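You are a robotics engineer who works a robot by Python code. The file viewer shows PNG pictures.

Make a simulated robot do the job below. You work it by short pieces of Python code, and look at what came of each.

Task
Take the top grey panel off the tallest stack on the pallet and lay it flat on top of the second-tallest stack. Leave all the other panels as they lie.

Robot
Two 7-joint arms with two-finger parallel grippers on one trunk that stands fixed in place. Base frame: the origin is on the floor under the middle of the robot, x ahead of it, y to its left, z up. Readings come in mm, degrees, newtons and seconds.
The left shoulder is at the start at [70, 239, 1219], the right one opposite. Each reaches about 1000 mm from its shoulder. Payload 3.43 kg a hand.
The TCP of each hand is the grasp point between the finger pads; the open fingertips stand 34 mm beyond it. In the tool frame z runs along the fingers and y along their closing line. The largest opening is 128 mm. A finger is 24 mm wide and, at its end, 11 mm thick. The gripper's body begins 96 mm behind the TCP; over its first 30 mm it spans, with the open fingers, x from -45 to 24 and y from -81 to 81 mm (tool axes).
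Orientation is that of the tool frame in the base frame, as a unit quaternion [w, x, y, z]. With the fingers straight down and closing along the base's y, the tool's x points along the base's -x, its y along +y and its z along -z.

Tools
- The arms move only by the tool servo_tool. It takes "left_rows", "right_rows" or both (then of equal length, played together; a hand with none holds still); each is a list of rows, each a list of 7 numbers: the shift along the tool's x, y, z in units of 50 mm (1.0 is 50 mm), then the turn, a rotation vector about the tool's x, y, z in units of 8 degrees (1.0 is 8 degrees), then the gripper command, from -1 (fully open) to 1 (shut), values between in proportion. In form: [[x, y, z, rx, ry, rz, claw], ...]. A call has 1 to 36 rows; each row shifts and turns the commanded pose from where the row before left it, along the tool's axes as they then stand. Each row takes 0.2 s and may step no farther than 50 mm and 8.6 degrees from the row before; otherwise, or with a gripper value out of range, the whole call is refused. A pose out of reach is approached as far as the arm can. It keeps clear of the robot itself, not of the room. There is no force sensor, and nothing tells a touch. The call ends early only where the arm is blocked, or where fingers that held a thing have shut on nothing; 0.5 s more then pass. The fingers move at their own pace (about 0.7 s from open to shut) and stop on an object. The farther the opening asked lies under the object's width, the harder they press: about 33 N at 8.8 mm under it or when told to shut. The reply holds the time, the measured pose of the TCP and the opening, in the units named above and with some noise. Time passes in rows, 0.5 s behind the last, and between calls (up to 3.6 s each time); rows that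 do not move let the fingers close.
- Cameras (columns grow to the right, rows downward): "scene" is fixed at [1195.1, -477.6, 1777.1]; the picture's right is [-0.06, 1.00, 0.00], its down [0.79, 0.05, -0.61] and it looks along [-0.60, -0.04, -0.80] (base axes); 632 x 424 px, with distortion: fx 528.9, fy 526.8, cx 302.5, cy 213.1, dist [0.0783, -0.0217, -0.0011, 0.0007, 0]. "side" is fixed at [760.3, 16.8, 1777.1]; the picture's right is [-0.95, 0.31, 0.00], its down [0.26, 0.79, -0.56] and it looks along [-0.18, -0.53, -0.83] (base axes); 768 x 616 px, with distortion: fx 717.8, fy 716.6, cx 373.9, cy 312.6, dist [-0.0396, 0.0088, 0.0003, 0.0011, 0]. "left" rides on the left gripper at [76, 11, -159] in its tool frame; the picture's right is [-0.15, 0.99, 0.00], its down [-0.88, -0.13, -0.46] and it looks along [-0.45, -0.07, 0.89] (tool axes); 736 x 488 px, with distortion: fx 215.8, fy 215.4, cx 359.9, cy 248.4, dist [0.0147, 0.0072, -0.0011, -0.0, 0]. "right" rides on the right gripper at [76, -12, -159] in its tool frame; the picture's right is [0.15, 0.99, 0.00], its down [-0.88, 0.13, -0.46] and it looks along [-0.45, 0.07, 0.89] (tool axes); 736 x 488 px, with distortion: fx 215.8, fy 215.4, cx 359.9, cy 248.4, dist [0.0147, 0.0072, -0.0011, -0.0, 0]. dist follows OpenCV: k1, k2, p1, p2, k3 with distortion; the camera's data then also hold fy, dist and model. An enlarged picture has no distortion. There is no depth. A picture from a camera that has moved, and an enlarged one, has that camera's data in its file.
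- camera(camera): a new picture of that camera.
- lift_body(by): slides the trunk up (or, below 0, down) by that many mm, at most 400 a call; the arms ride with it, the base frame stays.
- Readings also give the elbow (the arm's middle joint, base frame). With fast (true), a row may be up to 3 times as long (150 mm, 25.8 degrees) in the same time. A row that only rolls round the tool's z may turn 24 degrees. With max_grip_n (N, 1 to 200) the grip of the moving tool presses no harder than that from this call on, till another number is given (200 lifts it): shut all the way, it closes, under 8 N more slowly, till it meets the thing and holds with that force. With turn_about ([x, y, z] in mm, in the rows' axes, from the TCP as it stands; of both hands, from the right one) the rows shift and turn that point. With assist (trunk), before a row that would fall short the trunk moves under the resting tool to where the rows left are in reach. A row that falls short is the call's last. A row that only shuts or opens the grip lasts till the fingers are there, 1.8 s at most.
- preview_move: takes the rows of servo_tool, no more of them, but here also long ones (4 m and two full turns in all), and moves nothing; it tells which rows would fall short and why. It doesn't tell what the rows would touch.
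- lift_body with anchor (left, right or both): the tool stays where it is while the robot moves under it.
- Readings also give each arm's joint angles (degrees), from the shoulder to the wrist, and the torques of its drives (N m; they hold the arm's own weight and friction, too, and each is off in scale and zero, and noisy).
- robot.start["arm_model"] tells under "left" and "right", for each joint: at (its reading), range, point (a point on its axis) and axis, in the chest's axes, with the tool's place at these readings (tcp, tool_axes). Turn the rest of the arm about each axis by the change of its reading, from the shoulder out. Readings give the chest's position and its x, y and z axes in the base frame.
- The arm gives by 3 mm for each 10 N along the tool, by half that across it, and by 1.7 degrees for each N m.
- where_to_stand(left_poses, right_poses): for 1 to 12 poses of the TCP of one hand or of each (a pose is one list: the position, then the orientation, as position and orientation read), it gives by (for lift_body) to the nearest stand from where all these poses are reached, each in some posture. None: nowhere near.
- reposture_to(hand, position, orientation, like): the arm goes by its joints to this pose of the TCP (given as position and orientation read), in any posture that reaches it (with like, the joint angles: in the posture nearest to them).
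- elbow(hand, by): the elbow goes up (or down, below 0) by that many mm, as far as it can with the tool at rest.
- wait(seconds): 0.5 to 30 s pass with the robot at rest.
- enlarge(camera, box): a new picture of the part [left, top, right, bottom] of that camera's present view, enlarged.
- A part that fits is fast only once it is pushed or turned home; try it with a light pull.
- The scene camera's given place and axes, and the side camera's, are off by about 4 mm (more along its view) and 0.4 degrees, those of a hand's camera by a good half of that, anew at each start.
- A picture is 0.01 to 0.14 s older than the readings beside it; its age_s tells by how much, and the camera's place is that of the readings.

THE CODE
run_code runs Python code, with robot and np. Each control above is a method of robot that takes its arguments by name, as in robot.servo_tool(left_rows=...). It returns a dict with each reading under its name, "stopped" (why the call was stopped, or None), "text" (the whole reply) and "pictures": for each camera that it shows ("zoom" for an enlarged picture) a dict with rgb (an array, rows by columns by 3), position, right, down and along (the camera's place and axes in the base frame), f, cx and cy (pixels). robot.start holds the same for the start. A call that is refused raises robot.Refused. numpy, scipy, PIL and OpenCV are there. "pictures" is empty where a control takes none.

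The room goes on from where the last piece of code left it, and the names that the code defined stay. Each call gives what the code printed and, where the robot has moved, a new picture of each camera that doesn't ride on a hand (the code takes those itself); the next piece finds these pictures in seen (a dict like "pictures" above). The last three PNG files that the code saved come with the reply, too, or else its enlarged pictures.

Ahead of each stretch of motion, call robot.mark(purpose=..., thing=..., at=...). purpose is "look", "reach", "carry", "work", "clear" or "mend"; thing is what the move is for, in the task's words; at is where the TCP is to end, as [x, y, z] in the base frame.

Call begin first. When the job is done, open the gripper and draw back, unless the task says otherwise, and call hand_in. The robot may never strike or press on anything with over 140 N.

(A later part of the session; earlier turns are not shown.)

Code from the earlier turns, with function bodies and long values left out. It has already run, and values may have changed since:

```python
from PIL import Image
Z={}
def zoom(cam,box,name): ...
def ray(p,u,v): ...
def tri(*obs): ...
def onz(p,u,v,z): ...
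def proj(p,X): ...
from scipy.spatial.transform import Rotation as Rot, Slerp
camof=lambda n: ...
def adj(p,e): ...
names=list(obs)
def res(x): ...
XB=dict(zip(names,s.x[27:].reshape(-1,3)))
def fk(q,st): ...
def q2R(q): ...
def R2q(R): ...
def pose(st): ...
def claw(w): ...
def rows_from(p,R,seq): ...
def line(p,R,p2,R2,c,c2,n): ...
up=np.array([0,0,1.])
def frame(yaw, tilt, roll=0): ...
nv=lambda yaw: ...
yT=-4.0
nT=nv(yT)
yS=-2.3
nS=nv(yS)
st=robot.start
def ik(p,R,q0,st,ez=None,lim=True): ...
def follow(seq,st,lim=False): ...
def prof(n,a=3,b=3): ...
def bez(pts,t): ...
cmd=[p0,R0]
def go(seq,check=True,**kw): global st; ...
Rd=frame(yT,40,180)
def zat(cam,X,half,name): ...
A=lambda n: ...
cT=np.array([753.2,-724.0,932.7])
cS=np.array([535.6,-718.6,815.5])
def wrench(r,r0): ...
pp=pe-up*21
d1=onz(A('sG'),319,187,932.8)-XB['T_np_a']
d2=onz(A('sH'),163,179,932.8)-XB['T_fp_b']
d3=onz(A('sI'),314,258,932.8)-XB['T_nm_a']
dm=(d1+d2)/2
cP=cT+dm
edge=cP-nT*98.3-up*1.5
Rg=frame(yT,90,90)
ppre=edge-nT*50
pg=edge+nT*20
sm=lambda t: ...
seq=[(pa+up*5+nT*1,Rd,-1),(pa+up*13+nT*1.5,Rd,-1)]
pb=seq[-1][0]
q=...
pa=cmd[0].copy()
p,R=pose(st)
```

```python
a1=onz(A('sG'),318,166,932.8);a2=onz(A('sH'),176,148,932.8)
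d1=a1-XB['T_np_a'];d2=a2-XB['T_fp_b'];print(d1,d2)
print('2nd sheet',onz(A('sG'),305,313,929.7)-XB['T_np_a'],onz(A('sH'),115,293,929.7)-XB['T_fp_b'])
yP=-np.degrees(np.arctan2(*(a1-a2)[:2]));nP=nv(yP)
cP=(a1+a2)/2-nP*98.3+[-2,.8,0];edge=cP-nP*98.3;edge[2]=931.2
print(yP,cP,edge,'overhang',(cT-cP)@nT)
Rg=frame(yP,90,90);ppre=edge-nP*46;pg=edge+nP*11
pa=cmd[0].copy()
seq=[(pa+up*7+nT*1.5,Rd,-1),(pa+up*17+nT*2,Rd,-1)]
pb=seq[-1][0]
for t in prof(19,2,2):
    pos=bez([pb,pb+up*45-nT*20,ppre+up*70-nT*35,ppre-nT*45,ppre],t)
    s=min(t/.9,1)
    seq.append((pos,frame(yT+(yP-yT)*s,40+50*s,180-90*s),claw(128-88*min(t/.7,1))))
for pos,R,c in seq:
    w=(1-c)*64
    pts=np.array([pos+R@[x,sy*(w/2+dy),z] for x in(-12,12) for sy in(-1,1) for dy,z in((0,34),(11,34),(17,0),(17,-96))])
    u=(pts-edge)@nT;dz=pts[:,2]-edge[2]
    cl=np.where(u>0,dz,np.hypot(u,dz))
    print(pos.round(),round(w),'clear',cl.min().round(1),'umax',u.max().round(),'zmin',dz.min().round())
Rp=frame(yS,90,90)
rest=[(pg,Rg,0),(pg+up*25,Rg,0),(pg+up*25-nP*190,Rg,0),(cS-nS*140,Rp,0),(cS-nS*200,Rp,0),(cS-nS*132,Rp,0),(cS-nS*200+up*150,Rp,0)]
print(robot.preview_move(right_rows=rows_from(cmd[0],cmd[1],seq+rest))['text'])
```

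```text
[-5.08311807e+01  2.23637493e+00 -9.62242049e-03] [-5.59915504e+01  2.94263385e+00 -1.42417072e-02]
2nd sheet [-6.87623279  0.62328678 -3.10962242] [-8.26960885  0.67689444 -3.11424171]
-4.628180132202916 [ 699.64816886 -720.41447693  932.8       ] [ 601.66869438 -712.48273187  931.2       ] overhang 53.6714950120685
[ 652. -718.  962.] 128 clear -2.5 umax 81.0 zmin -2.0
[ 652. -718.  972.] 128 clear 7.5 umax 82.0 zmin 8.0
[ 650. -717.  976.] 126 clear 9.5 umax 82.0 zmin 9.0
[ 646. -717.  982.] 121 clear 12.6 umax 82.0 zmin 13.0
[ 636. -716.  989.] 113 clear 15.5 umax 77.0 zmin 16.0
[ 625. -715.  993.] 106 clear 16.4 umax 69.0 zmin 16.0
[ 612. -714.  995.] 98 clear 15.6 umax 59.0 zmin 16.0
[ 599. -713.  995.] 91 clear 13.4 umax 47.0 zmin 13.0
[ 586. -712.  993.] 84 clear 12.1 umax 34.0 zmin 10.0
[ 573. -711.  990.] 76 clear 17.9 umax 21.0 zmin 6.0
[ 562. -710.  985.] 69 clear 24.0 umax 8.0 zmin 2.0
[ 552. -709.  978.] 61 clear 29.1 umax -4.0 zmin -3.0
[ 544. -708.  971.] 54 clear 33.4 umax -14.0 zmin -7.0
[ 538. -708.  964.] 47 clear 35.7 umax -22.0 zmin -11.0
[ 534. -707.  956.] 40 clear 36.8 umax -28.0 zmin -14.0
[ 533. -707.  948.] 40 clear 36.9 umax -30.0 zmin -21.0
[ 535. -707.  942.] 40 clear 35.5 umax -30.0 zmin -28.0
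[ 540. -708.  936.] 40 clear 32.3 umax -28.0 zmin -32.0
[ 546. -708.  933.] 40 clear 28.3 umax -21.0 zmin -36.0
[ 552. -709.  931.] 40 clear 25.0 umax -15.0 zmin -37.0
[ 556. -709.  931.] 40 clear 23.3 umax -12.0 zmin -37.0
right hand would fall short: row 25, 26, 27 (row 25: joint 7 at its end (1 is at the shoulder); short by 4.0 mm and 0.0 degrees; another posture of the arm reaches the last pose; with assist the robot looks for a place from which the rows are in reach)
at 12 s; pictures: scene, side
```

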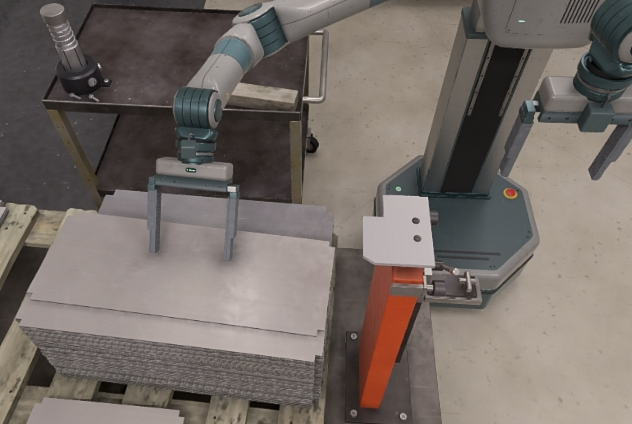

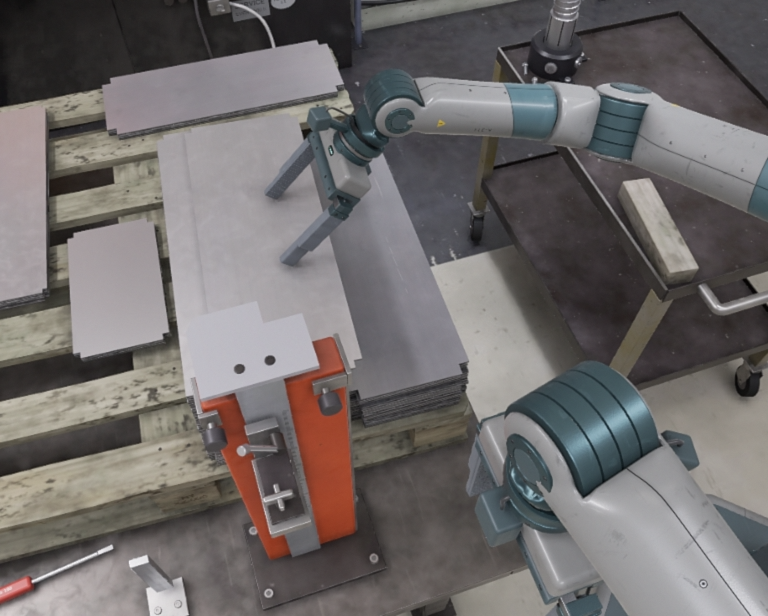

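```python
Rg=frame(yP,90,270);Rp=frame(yS,90,270)
seq=[(pa+up*7+nT*1.5,Rd,-1),(pa+up*17+nT*2,Rd,-1)]
for t in prof(19,2,2):
    pos=bez([pb,pb+up*45-nT*20,ppre+up*70-nT*35,ppre-nT*45,ppre],t)
    s=min(t/.9,1)
    seq.append((pos,frame(yT+(yP-yT)*s,40+50*s,180+90*s),claw(128-88*min(t/.7,1))))
rest=[(pg,Rg,0),(pg+up*25,Rg,0),(pg+up*25-nP*190,Rg,0),(cS-nS*140,Rp,0),(cS-nS*200,Rp,0),(cS-nS*132,Rp,0),(cS-nS*200+up*150,Rp,0)]
print(robot.preview_move(right_rows=rows_from(cmd[0],cmd[1],seq+rest))['text'])
zat('side',XB['T_np_a'],64,'dG')
for n,X in (('dG',XB['T_np_a']),('dB',XB['T_np_a'])):
    u,v=proj(A(n),X)[0];print(u,v,Z[n]['f'])
    Image.fromarray(Z[n]['rgb']).crop((int(u-30),int(v-40),int(u+90),int(v+80))).resize((720,720),Image.BICUBIC).save('c_'+n+'.png')
```

```text
every row is in reach
409.11923777660513 315.259500792543 4248.2
195.68266933729114 203.95108502293073 3967.5
at 12 s; pictures: scene, side, dG.png, c_dG.png, c_dB.png
```

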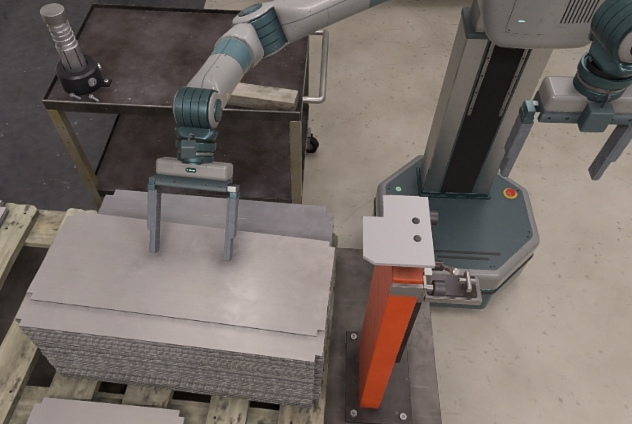

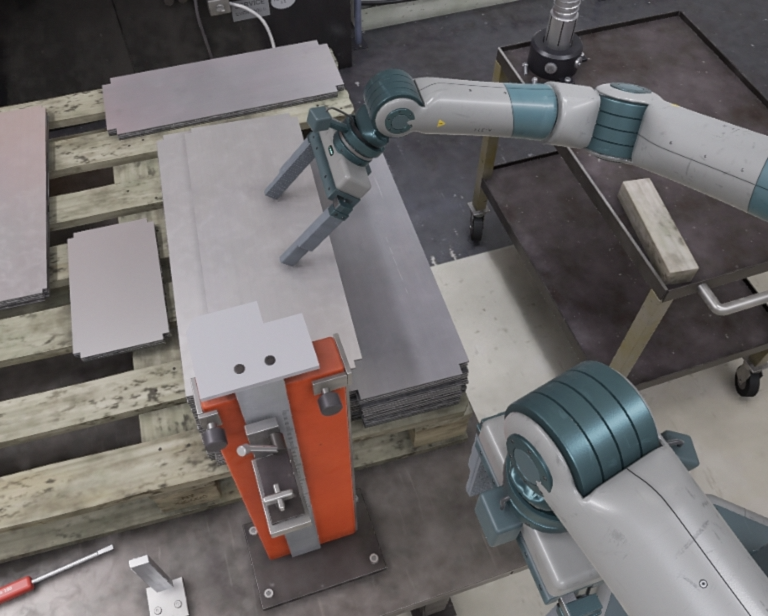

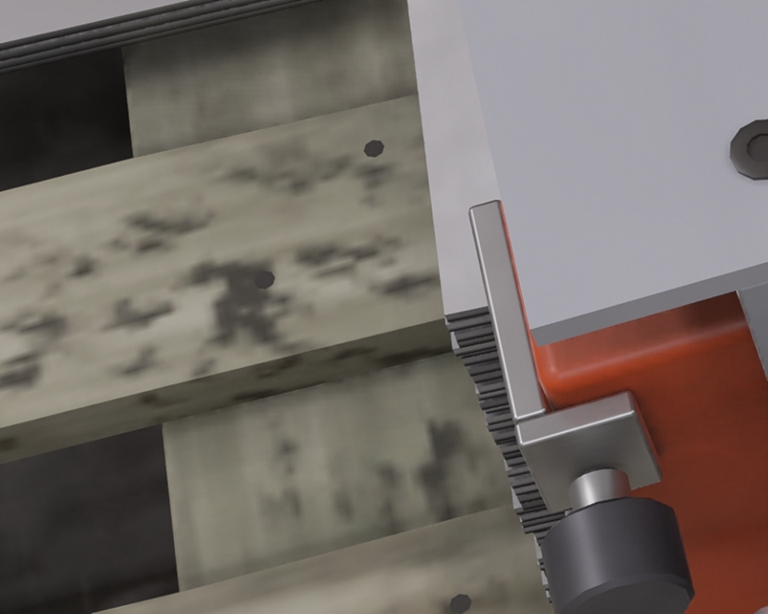

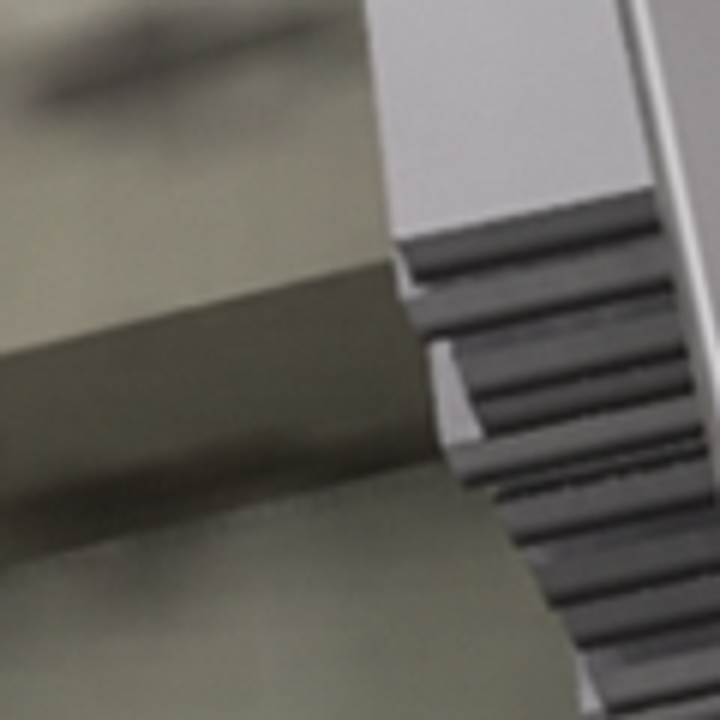

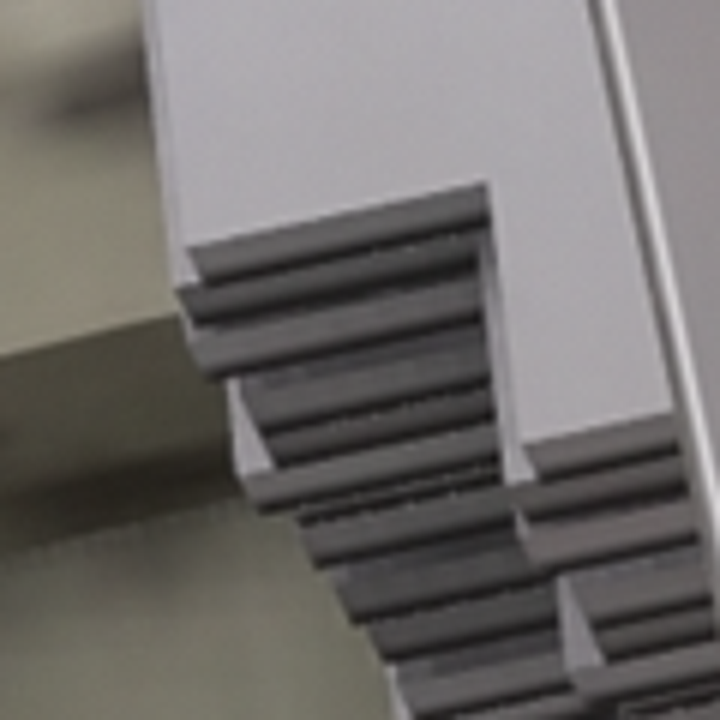

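```python
zoom('scene',[270,320,375,424],'sA2');zoom('left',[130,205,255,285],'lA2');zoom('side',[150,360,278,470],'dB2');
```

```text
sA2 (421, 632, 3) {'position': array([1195.1, -477.6, 1777.1]), 'right': array([-0.0615,  0.9981,  0.    ]), 'down': array([ 0.7943,  0.0489, -0.6055]), 'along': array([-0.6044, -0.0372, -0.7958]), 'f': 2170.9, 'cx': 234.4, 'cy': -438.8, 'age_s': 0.03}
lA2 (486, 736, 3) {'position': array([ 514.9, -104.1, 1308.4]), 'right': array([0.1464, 0.9892, 0.002 ]), 'down': array([ 0.8811, -0.1314,  0.4544]), 'along': array([ 0.4497, -0.0647, -0.8909]), 'f': 1316.5, 'cx': 1370.9, 'cy': 263.2, 'age_s': 0.027}
dB2 (614, 768, 3) {'position': array([ 760.3,   16.8, 1777.1]), 'right': array([-0.9496,  0.3135,  0.    ]), 'down': array([ 0.2599,  0.7874, -0.559 ]), 'along': array([-0.1752, -0.5308, -0.8292]), 'f': 3967.5, 'cx': 1272.2, 'cy': -262.6, 'age_s': 0.045}
at 12 s; pictures: sA2.png, lA2.png, dB2.png
```

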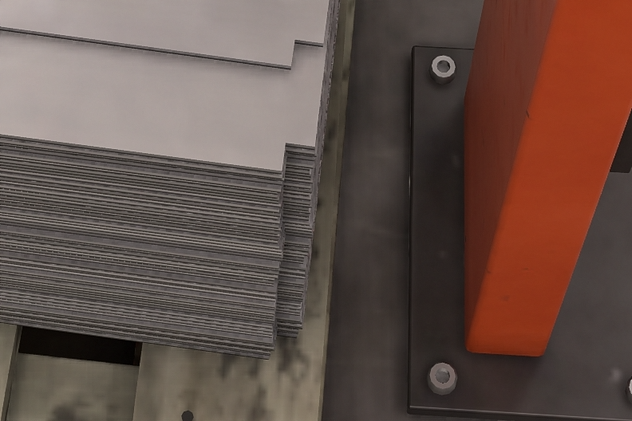

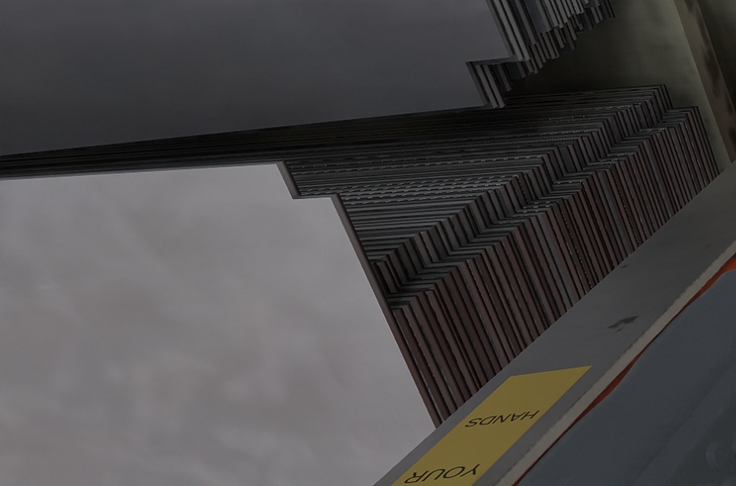

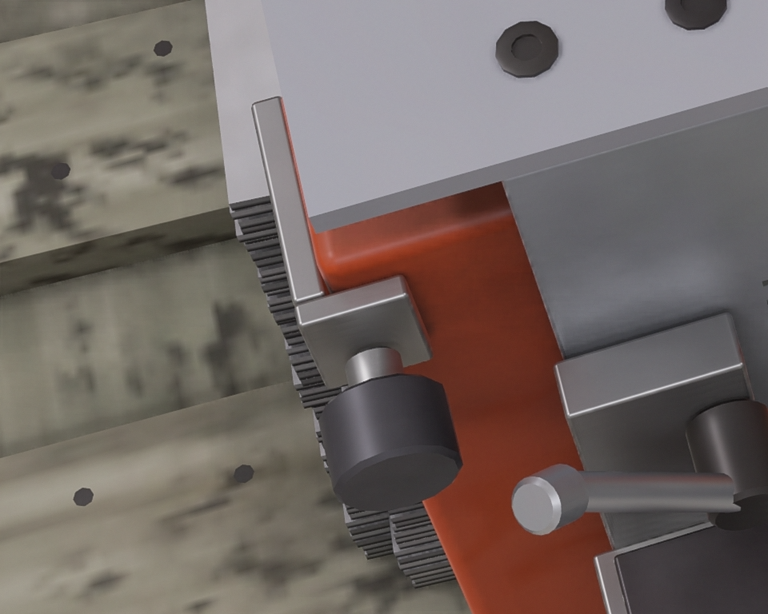

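```python
robot.mark(purpose='reach',thing='top grey panel: its overhanging long edge',at=pg.tolist())
r=go(seq)
h=robot.camera(camera='right')['pictures']['right'];Image.fromarray(h['rgb']).save('h2.png');Z['r2']=h
zat('scene',XB['T_np_a']-nT*40,55,'sG');zat('scene',XB['T_fp_b']-nT*40,55,'sH');
```

```text
max step 13.399269993624483 6.7539777046609615
stopped None clock 17.3 
cmd [ 555.8 -708.8  931.2] meas [ 555.6 -705.4  932.1] err [-0.2  3.4  0.9] rot err [0.06 0.05 0.33] w 39.5
[-4.6, 30.3, 43.3, 91.5, -88.7, 37.1, 30.3] [6.74, 16.25, 4.9, 9.82, 0.72, -0.77, -0.09] [64.9, -477.2, 856.9] [4.0, -4.2, 1218.9]
at 17 s; pictures: scene, side, h2.png, sG.png, sH.png
```

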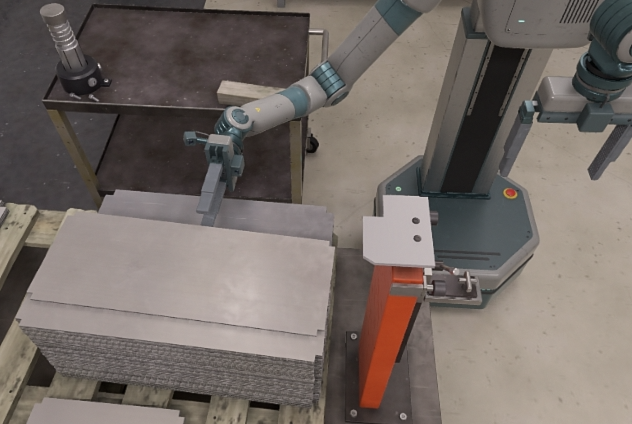

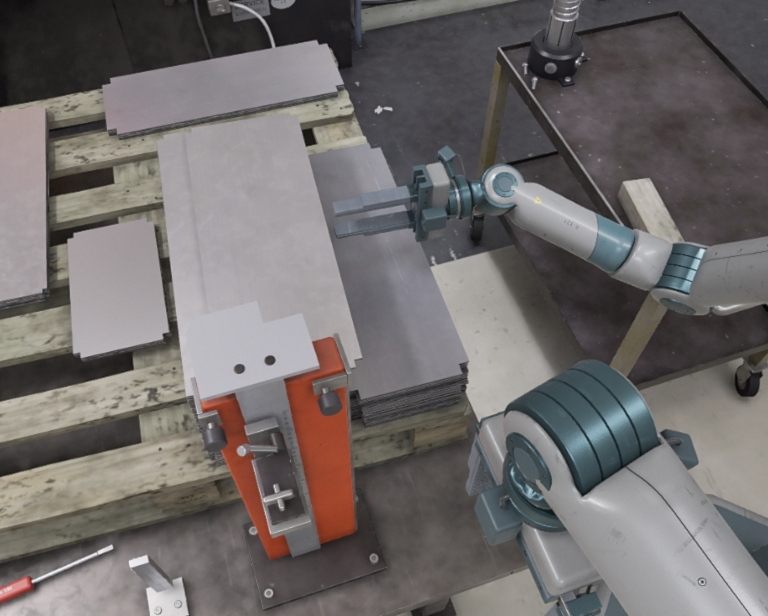

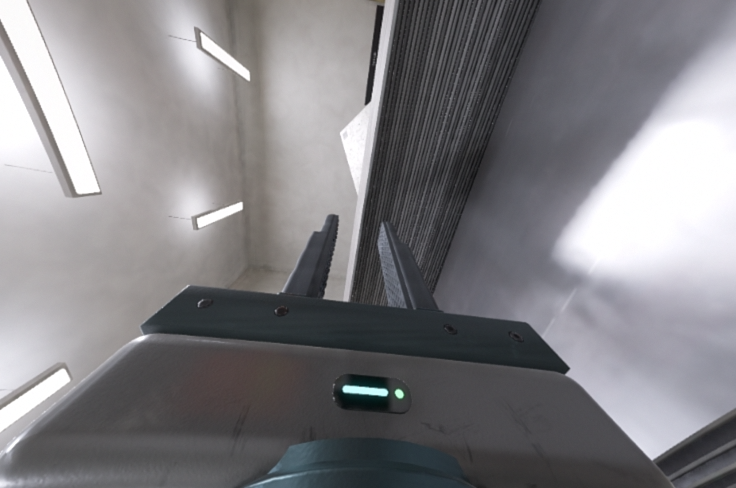

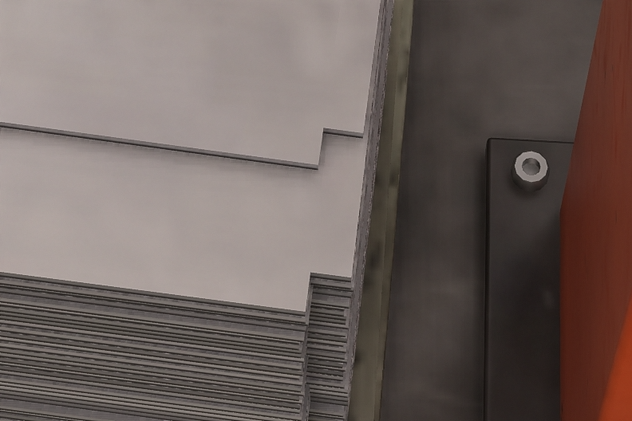

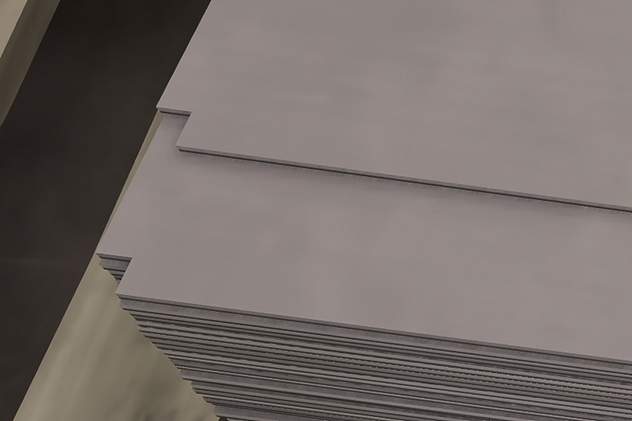

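```python
from PIL import ImageDraw
r=robot.enlarge(camera='right',box=[300,180,424,262]);Z['rD']=r['pictures']['zoom']
p,R=pose(st);tP=np.cross(up,nP)
def mark(n,pts,out=None,raw=False):
    im=Image.fromarray(Z[n]['rgb']).copy();d=ImageDraw.Draw(im)
    for u,v in proj(Z[n] if raw else A(n),pts):d.ellipse([u-2,v-2,u+2,v+2],outline=(255,0,0))
    im.save(out or n+'.png')
w=st['right_width']
fp=[p+R@[x,y*w/2,34] for x in(-12,12) for y in(-1,1)]
mark('rD',fp+[edge+tP*s+up*z for s in(-30,-15,0,15,30) for z in(-1.5,1.5)])
zat('side',edge,64,'dH');mark('dH',[x+[2,-.8,0] for x in fp]+[edge+[2,-.8,0]+tP*s+up*1.5 for s in(-60,-30,0,30,60)])
zoom('left',[130,205,255,285],'lA2')
```

```text
lA2 (486, 736, 3) {'position': array([ 516.6, -104.4, 1308.1]), 'right': array([0.1459, 0.9893, 0.0021]), 'down': array([ 0.8826, -0.131 ,  0.4516]), 'along': array([ 0.447 , -0.0641, -0.8922]), 'f': 1316.5, 'cx': 1370.9, 'cy': 263.2, 'age_s': 0.047}
at 17 s; pictures: rD.png, dH.png, lA2.png
```

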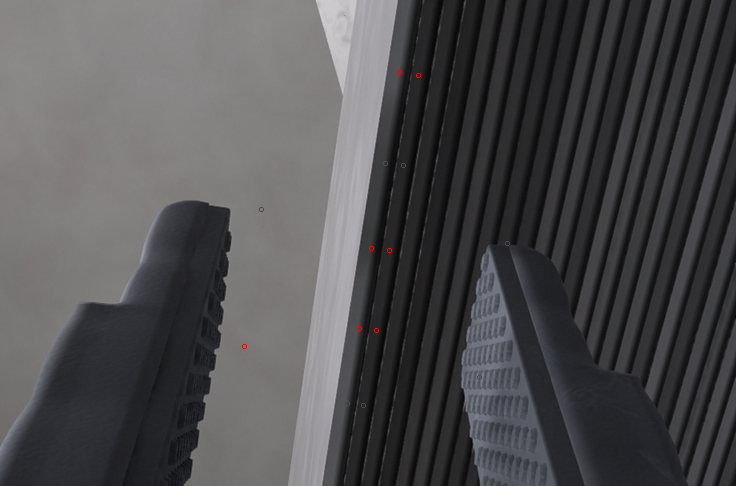

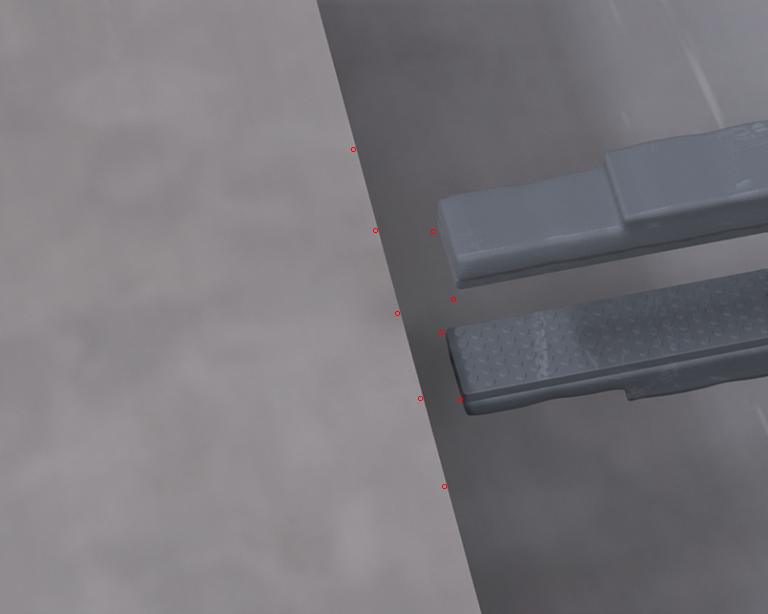

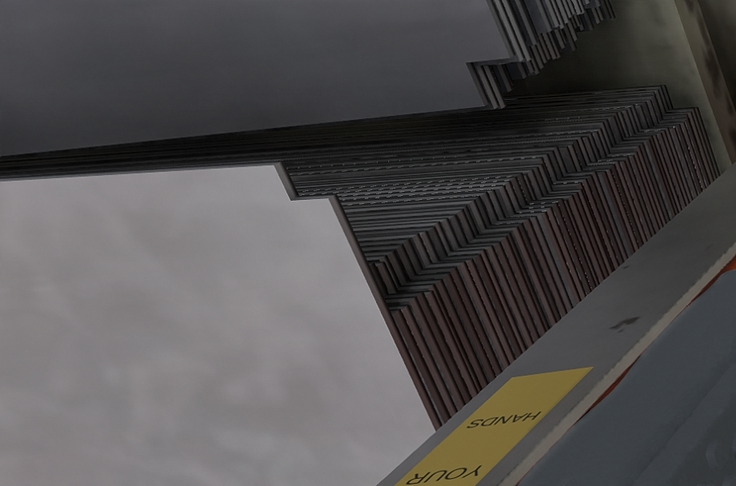

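```python
off=-up*2.6-tP*2
pg=edge+nP*9.5+off
robot.mark(purpose='reach',thing='top grey panel: its overhanging long edge',at=pg.tolist())
pa=cmd[0].copy()
seq=[(pa+(pg-pa)*t,Rg,claw(40-16*t)) for t in prof(6,1,2)]+[(pg,Rg,1),(pg,Rg,1)]
r=go(seq)
r=robot.enlarge(camera='right',box=[290,190,434,300]);Z['rD']=r['pictures']['zoom'];Image.fromarray(Z['rD']['rgb']).save('rD.png')
zat('side',edge,64,'dH');
```

```text
max step 12.354856095309366 0.0
stopped None clock 19.5 
cmd [ 611.  -715.2  928.6] meas [ 610.3 -713.   930. ] err [-0.7  2.2  1.4] rot err [-0.01 -0.23 -0.07] w 4.0
[3.0, 32.0, 38.0, 84.0, -89.5, 35.3, 27.7] [9.99, 16.91, 4.77, 9.66, 0.9, -0.53, -0.11] [116.3, -483.9, 871.4] [4.3, -4.3, 1218.8]
at 20 s; pictures: scene, side, rD.png, dH.png
```

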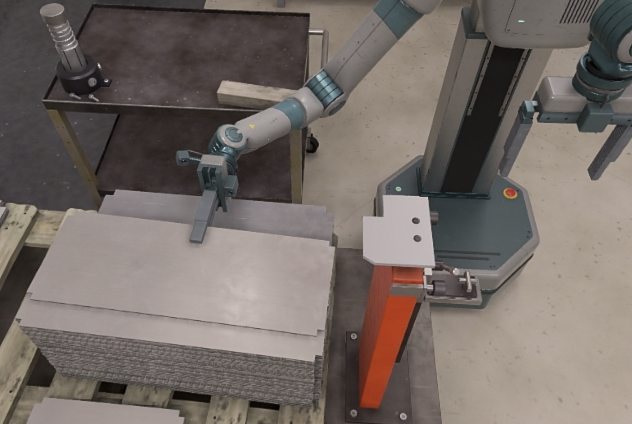

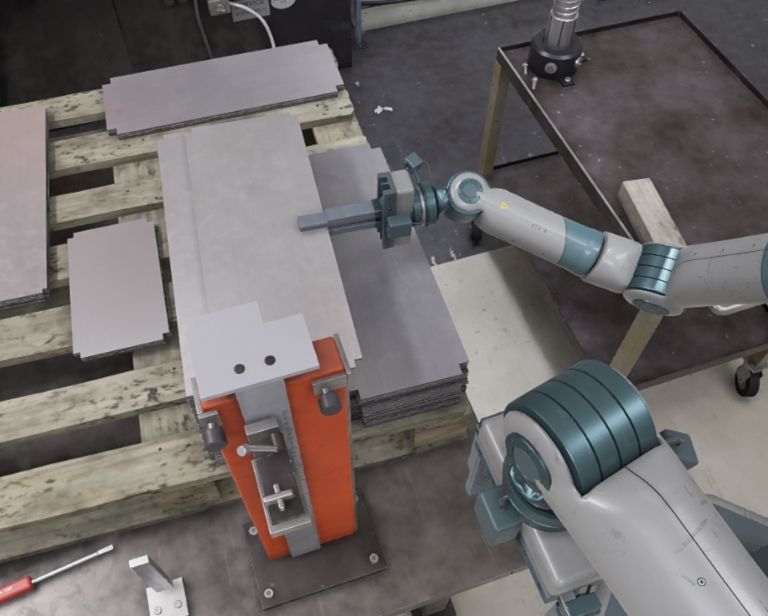

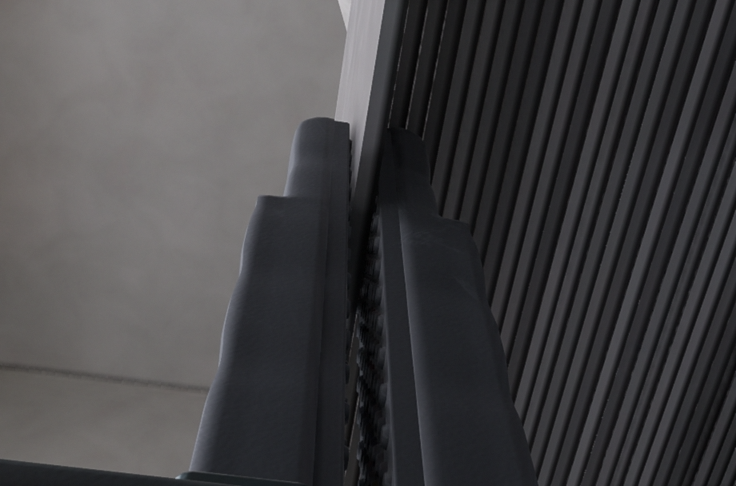

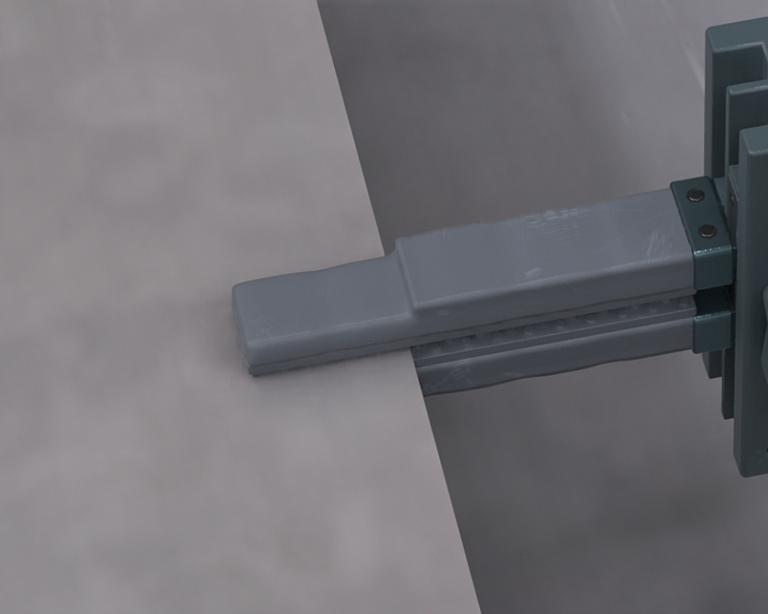

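```python
rgrip=st
robot.mark(purpose='carry',thing='top grey panel',at=(cS-nS*137+up*1).tolist())
seq=[(pg+up*22*t-nP*4*t*t,Rg,1) for t in prof(5,2,1)]
r=go(seq)
print(wrench(st,rgrip))
r=robot.enlarge(camera='right',box=[290,190,434,300]);Z['rD']=r['pictures']['zoom'];Image.fromarray(Z['rD']['rgb']).save('rD.png')
zat('scene',XB['T_np_a']-nT*40,55,'sG');zat('scene',XB['T_fp_b']-nT*40,55,'sH');
```

```text
max step 6.494286727575155 0.0
stopped None clock 21.5 
cmd [ 607.  -714.9  950.6] meas [ 606.7 -712.9  950. ] err [-0.3  2.  -0.6] rot err [-0.16  0.18  0.22] w 4.0
[1.9, 33.4, 38.1, 87.2, -93.0, 35.4, 33.8] [16.76, 22.47, 9.06, 15.82, 2.47, -2.79, -0.08] [103.5, -493.5, 875.1] [5.2, -4.5, 1219.5]
(array([  1.7,  -0. , -12.6]), array([ 6.77,  5.56,  4.29,  6.16,  1.57, -2.26,  0.03]), array([ 0.567,  0.472,  0.299,  0.487,  0.13 , -0.151,  0.   ]))
at 22 s; pictures: scene, side, rD.png, sG.png, sH.png
```

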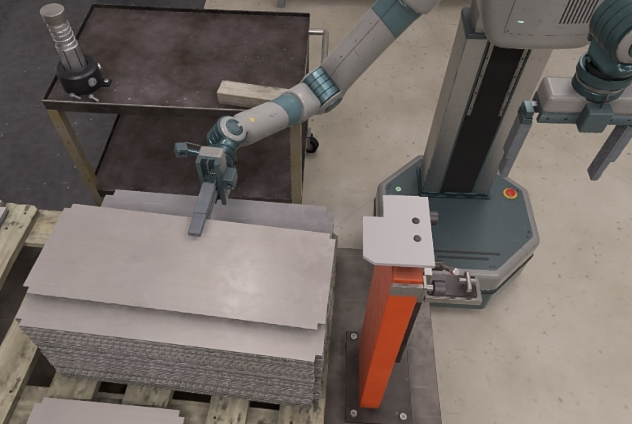

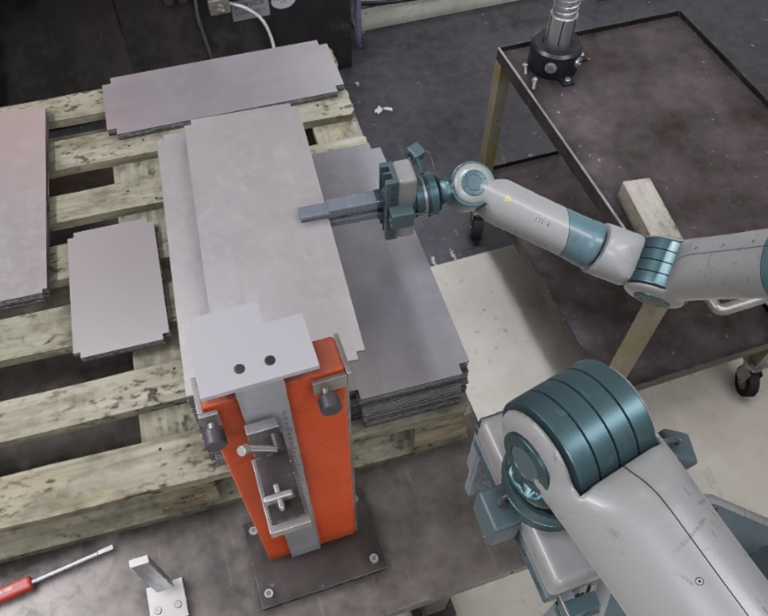

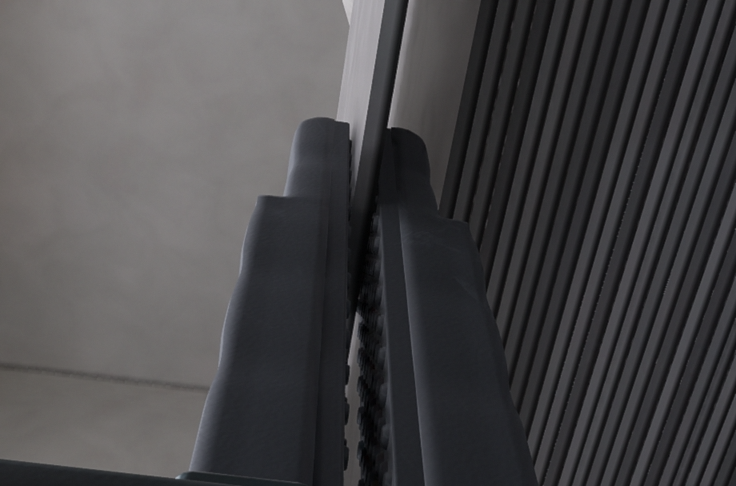

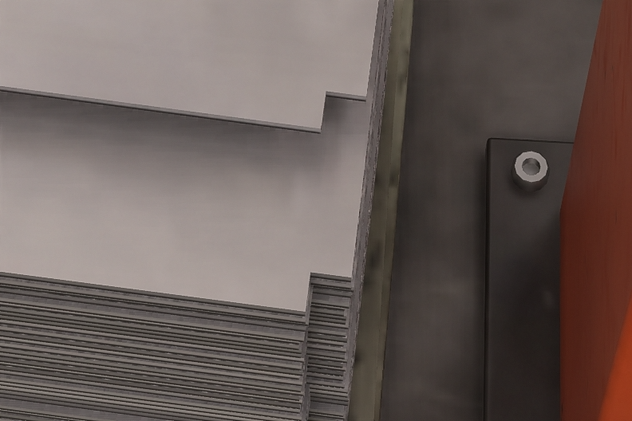

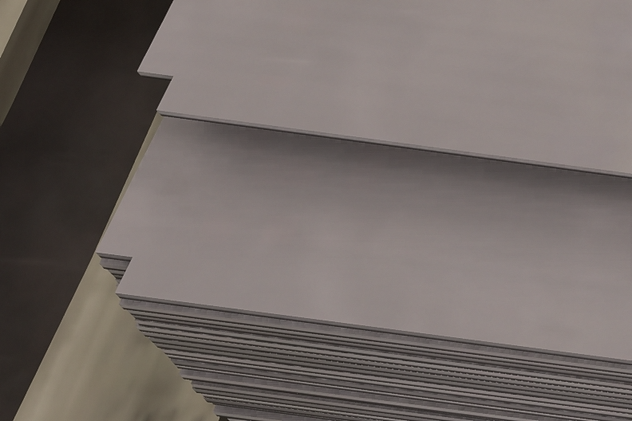

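```python
eS=cS-nS*98;tS=np.cross(up,nS)
pl=eS-nS*42-tS*2;pl[2]=815.3
pa=cmd[0].copy();ph=pl+up*12
corner=np.array([pl[0],pl[1],pa[2]])
pts=[pa+(corner+nS*85-pa)*t for t in np.linspace(0,1,50)]+[bez([corner+nS*85,corner,corner-up*85],t) for t in np.linspace(0,1,50)[1:]]+[corner-up*85+(ph-corner+up*85)*t for t in np.linspace(0,1,20)[1:]]
def resample(pts,ts):
    pts=np.array(pts);s=np.r_[0,np.cumsum(np.linalg.norm(np.diff(pts,axis=0),axis=1))];s/=s[-1]
    return [np.array([np.interp(t,s,pts[:,k]) for k in range(3)]) for t in ts]
ts=prof(20,3,5)
seq=[(x,frame(yP+(yS-yP)*t,90,270),1) for x,t in zip(resample(pts,ts),ts)]
for x,R,_ in seq:
    c=np.array([x+R@[s,2,188] for s in(-265,265)]);u=(c-(cT-nT*107))@nT
    print(x.round(),'u',u.round(),'z over tall',(c[:,2]-928.8).round())
robot.mark(purpose='carry',thing='top grey panel onto the second-tallest stack',at=pl.tolist())
r=go(seq)
r=robot.enlarge(camera='right',box=[290,190,434,300]);Z['rE']=r['pictures']['zoom'];Image.fromarray(Z['rE']['rgb']).save('rE.png')
zoom('side',[345,340,515,445],'dC2');zat('scene',XB['S_fp_a']-nS*70,55,'sJ');
```

```text
[ 602. -715.  951.] u [147. 141.] z over tall [20. 20.]
[ 593. -715.  951.] u [137. 132.] z over tall [20. 20.]
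[ 579. -716.  951.] u [122. 118.] z over tall [20. 20.]
[ 560. -716.  951.] u [103. 100.] z over tall [20. 20.]
[ 541. -717.  951.] u [83. 82.] z over tall [20. 20.]
[ 522. -717.  951.] u [64. 64.] z over tall [20. 20.]
[ 503. -718.  951.] u [44. 46.] z over tall [20. 20.]
[ 484. -718.  951.] u [25. 28.] z over tall [20. 20.]
[ 465. -718.  950.] u [5. 9.] z over tall [19. 19.]
[ 447. -717.  946.] u [-14.  -9.] z over tall [15. 15.]
[ 429. -716.  939.] u [-32. -25.] z over tall [8. 8.]
[ 415. -716.  927.] u [-47. -39.] z over tall [-4. -4.]
[ 404. -715.  911.] u [-58. -49.] z over tall [-20. -20.]
[ 398. -715.  893.] u [-65. -54.] z over tall [-37. -37.]
[ 396. -715.  875.] u [-68. -56.] z over tall [-56. -56.]
[ 396. -715.  859.] u [-69. -56.] z over tall [-72. -72.]
[ 396. -715.  846.] u [-70. -55.] z over tall [-85. -85.]
[ 396. -715.  837.] u [-70. -55.] z over tall [-94. -94.]
[ 396. -715.  830.] u [-70. -55.] z over tall [-100. -100.]
[ 396. -715.  827.] u [-70. -55.] z over tall [-104. -104.]
max step 18.921326584893126 0.14551125826268332
stopped None clock 26.5 
cmd [ 395.6 -715.   827.3] meas [ 395.4 -713.3  826.7] err [-0.2  1.7 -0.6] rot err [ 0.28 -0.18  0.06] w 4.0
[-15.6, 20.2, 58.9, 85.0, -68.5, 54.2, 4.4] [4.92, 18.51, 7.78, 15.26, 4.04, -0.37, -0.1] [-17.6, -412.4, 837.1] [5.4, -5.1, 1219.0]
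dC2 (614, 768, 3) {'position': array([ 760.3,   16.8, 1777.1]), 'right': array([-0.9496,  0.3135,  0.    ]), 'down': array([ 0.2599,  0.7874, -0.559 ]), 'along': array([-0.1752, -0.5308, -0.8292]), 'f': 3236.0, 'cx': 130.5, 'cy': -54.3, 'age_s': 0.031}
at 27 s; pictures: scene, side, rE.png, dC2.png, sJ.png
```

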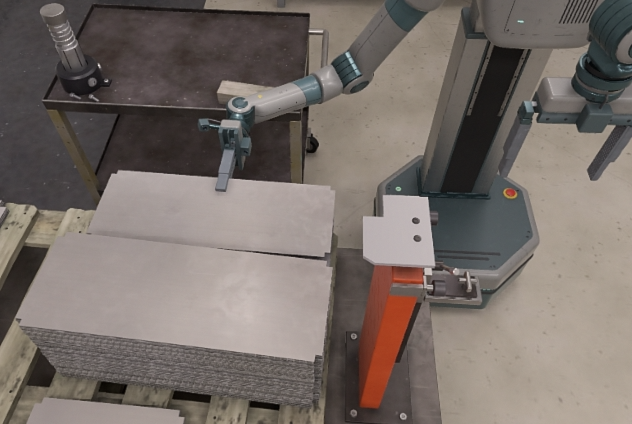

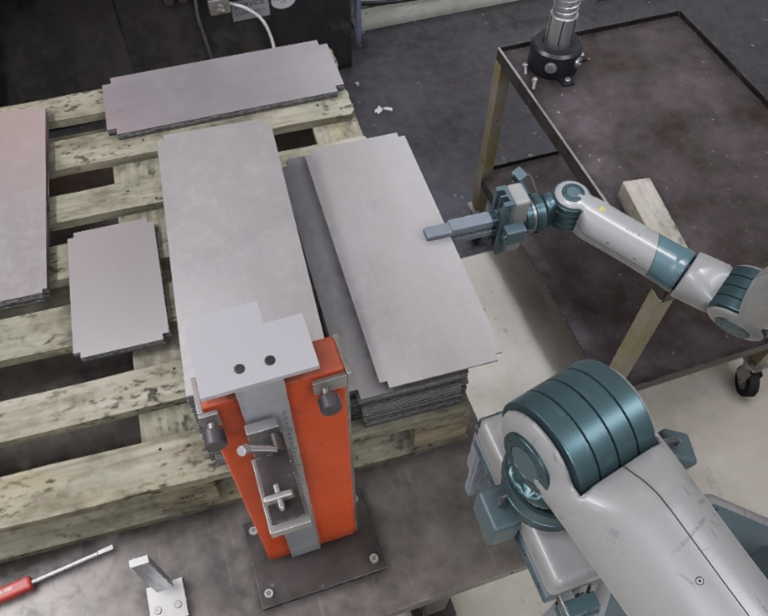

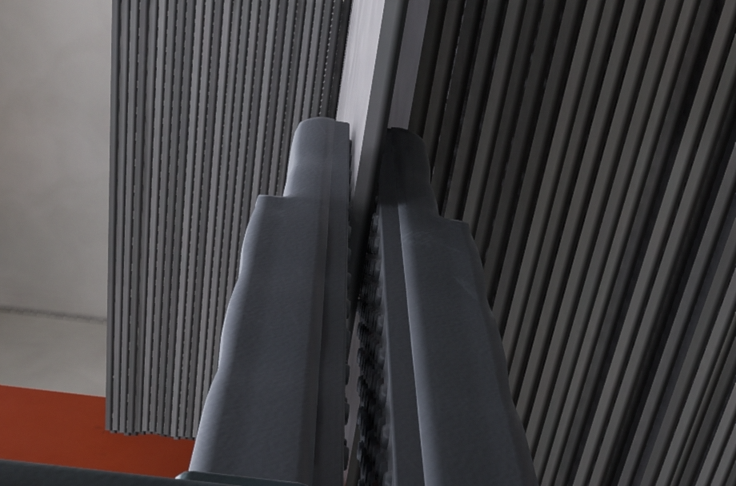

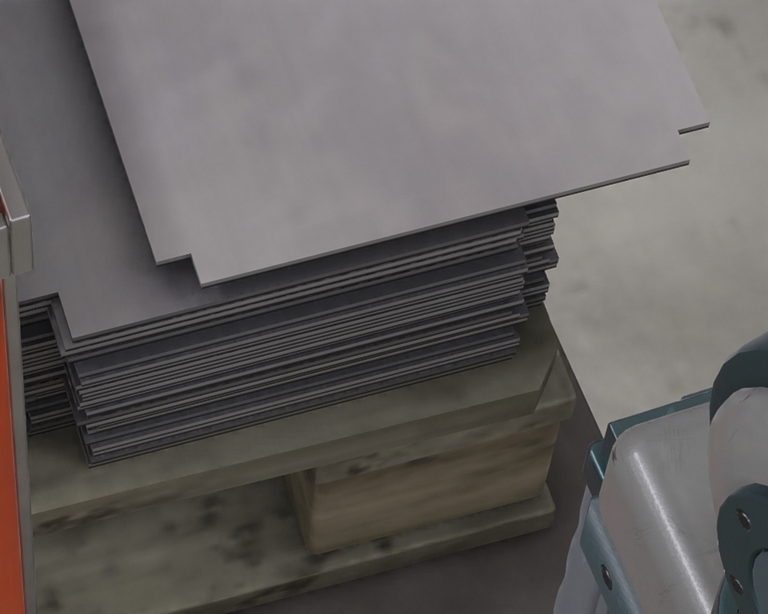

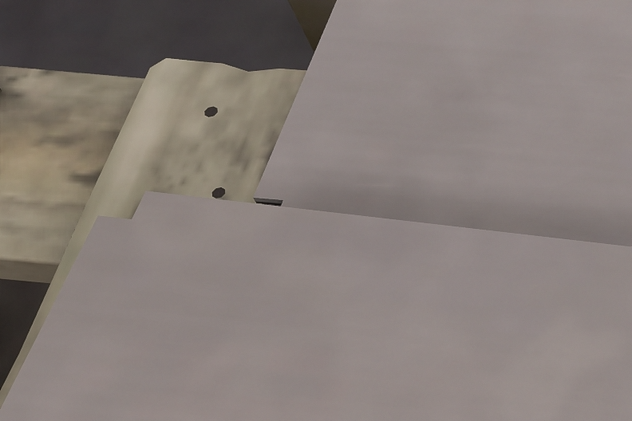

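```python
zoom('scene',[280,175,385,275],'sK');zoom('scene',[70,160,175,245],'sL');zoom('side',[275,120,420,200],'dK');
```

```text
sK (421, 632, 3) {'position': array([1195.1, -477.6, 1777.1]), 'right': array([-0.0615,  0.9981,  0.    ]), 'down': array([ 0.7943,  0.0489, -0.6055]), 'along': array([-0.6044, -0.0372, -0.7958]), 'f': 2220.3, 'cx': 190.3, 'cy': 160.5, 'age_s': 0.049}
sL (421, 632, 3) {'position': array([1195.1, -477.6, 1777.1]), 'right': array([-0.0615,  0.9981,  0.    ]), 'down': array([ 0.7943,  0.0489, -0.6055]), 'along': array([-0.6044, -0.0372, -0.7958]), 'f': 2623.0, 'cx': 1199.6, 'cy': 262.8, 'age_s': 0.049}
dK (614, 768, 3) {'position': array([ 760.3,   16.8, 1777.1]), 'right': array([-0.9496,  0.3135,  0.    ]), 'down': array([ 0.2599,  0.7874, -0.559 ]), 'along': array([-0.1752, -0.5308, -0.8292]), 'f': 3788.4, 'cx': 524.4, 'cy': 1116.5, 'age_s': 0.031}
at 27 s; pictures: sK.png, sL.png, dK.png
```

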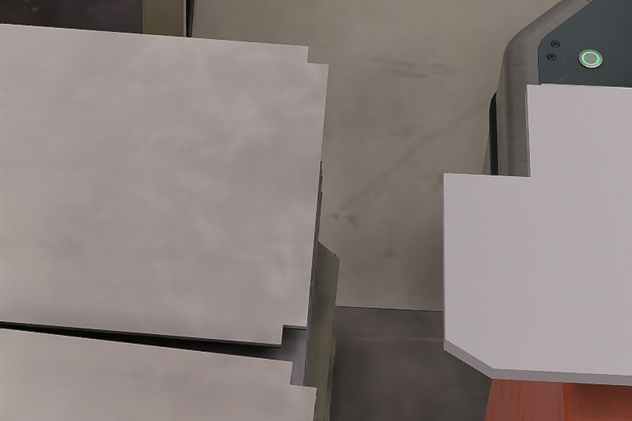

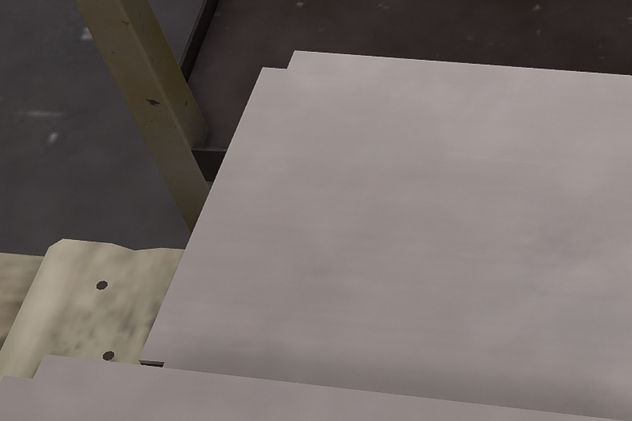

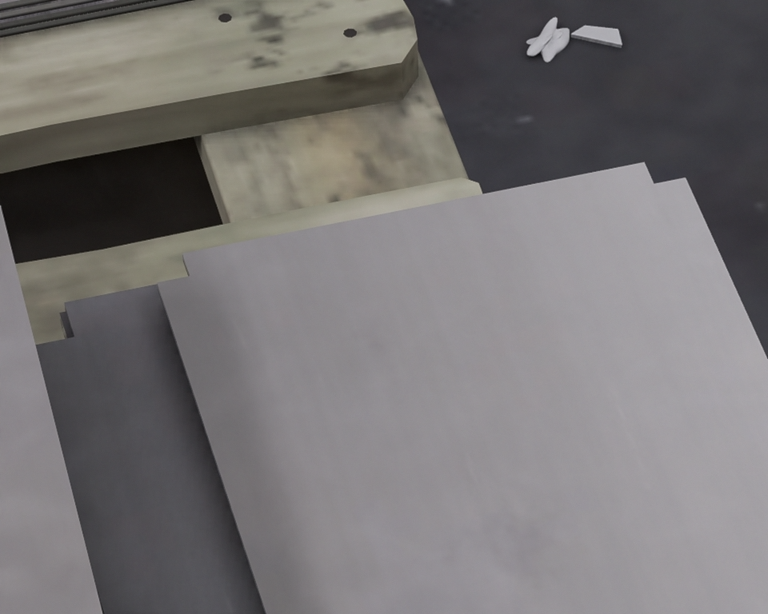

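```python
o=XB['S_nm_a']
def loc(X):return np.array([(X-o)@nS,(X-o)@tS,X[2]-o[2]]).round(1)
for k in names:
    if k[0]=='S':print(k,loc(XB[k]))
for k,ob in dict(nm_a=[('sK',308,47),('dC2',709,123)],nm_b=[('sK',328,65),('dC2',689,160)],np_a=[('sK',281,342),('dC2',156,262)],np_b=[('sK',306,326),('dC2',201,284)],
  fm_a=[('sL',295,51),('dK',686,178)],fm_b=[('sL',263,67),('dK',644,162)],fp_b=[('sL',138,360),('dK',183,255)]).items():
    X,e=tri(*[(A(n),u,v) for n,u,v in ob]);print(k,loc(X),e)
```

```text
S_nm_a [0. 0. 0.]
S_nm_i [17.3  0.2  0. ]
S_nm_b [18.  18.1 -0. ]
S_np_a [ 1.783e+02  1.780e+01 -1.000e-01]
S_np_i [1.786e+02 4.000e-01 1.000e-01]
S_fm_a [ 3.000e-01 -4.925e+02 -0.000e+00]
S_fm_i [  17.9 -493.5    0. ]
S_fm_b [  18.5 -510.5    0. ]
S_fp_a [ 1.958e+02 -4.928e+02  1.000e-01]
S_fp_b [ 177.4 -513.3    0. ]
nm_a [-50.4   5.5  13.8] [0.2, 0.2]
nm_b [-38.4  17.4  14.1] [0.2, 0.2]
np_a [145.9   6.   16.2] [0.5, 0.5]
np_b [134.   17.6  14.9] [0.2, 0.2]
fm_a [ -49.8 -499.3   11.8] [0.2, 0.2]
fm_b [ -37.4 -510.8   12.6] [0.1, 0.1]
fp_b [ 134.6 -511.6   11.8] [0.1, 0.1]
at 27 s; pictures: none, as the robot has not moved
```

```python
Rp2=Rot.from_rotvec(nS*np.radians(-.25)).as_matrix()@frame(yS,90,270)
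pa=cmd[0].copy();pl=pa-up*11.7
robot.mark(purpose='carry',thing='top grey panel onto the second-tallest stack',at=pl.tolist())
rh=st
r=go([(pa+(pl-pa)*t,Rp2,1) for t in (.3,.62,.87,1)])
print(wrench(st,rh))
r=robot.enlarge(camera='right',box=[290,190,434,300]);Z['rE']=r['pictures']['zoom'];Image.fromarray(Z['rE']['rgb']).save('rE.png')
zoom('side',[345,340,515,445],'dC2');
```

```text
max step 3.7440000000000286 0.25
stopped None clock 28.2 
cmd [ 395.6 -715.   815.6] meas [ 395.3 -712.5  817.8] err [-0.3  2.5  2.2] rot err [ 0.13 -0.47  0.12] w 4.0
[-14.6, 19.8, 59.2, 83.0, -68.1, 55.4, 2.2] [2.14, 16.2, 5.91, 12.21, 2.67, -0.43, -0.18] [-11.7, -409.4, 833.6] [4.1, -2.7, 1218.8]
(array([-0.2,  0.4,  6.6]), array([-2.78, -2.31, -1.87, -3.05, -1.37, -0.06, -0.08]), array([ 0.357,  0.458,  0.233,  0.45 ,  0.222, -0.011,  0.   ]))
dC2 (614, 768, 3) {'position': array([ 760.3,   16.8, 1777.1]), 'right': array([-0.9496,  0.3135,  0.    ]), 'down': array([ 0.2599,  0.7874, -0.559 ]), 'along': array([-0.1752, -0.5308, -0.8292]), 'f': 3236.0, 'cx': 130.5, 'cy': -54.3, 'age_s': 0.04}
at 28 s; pictures: scene, side, rE.png, dC2.png
```

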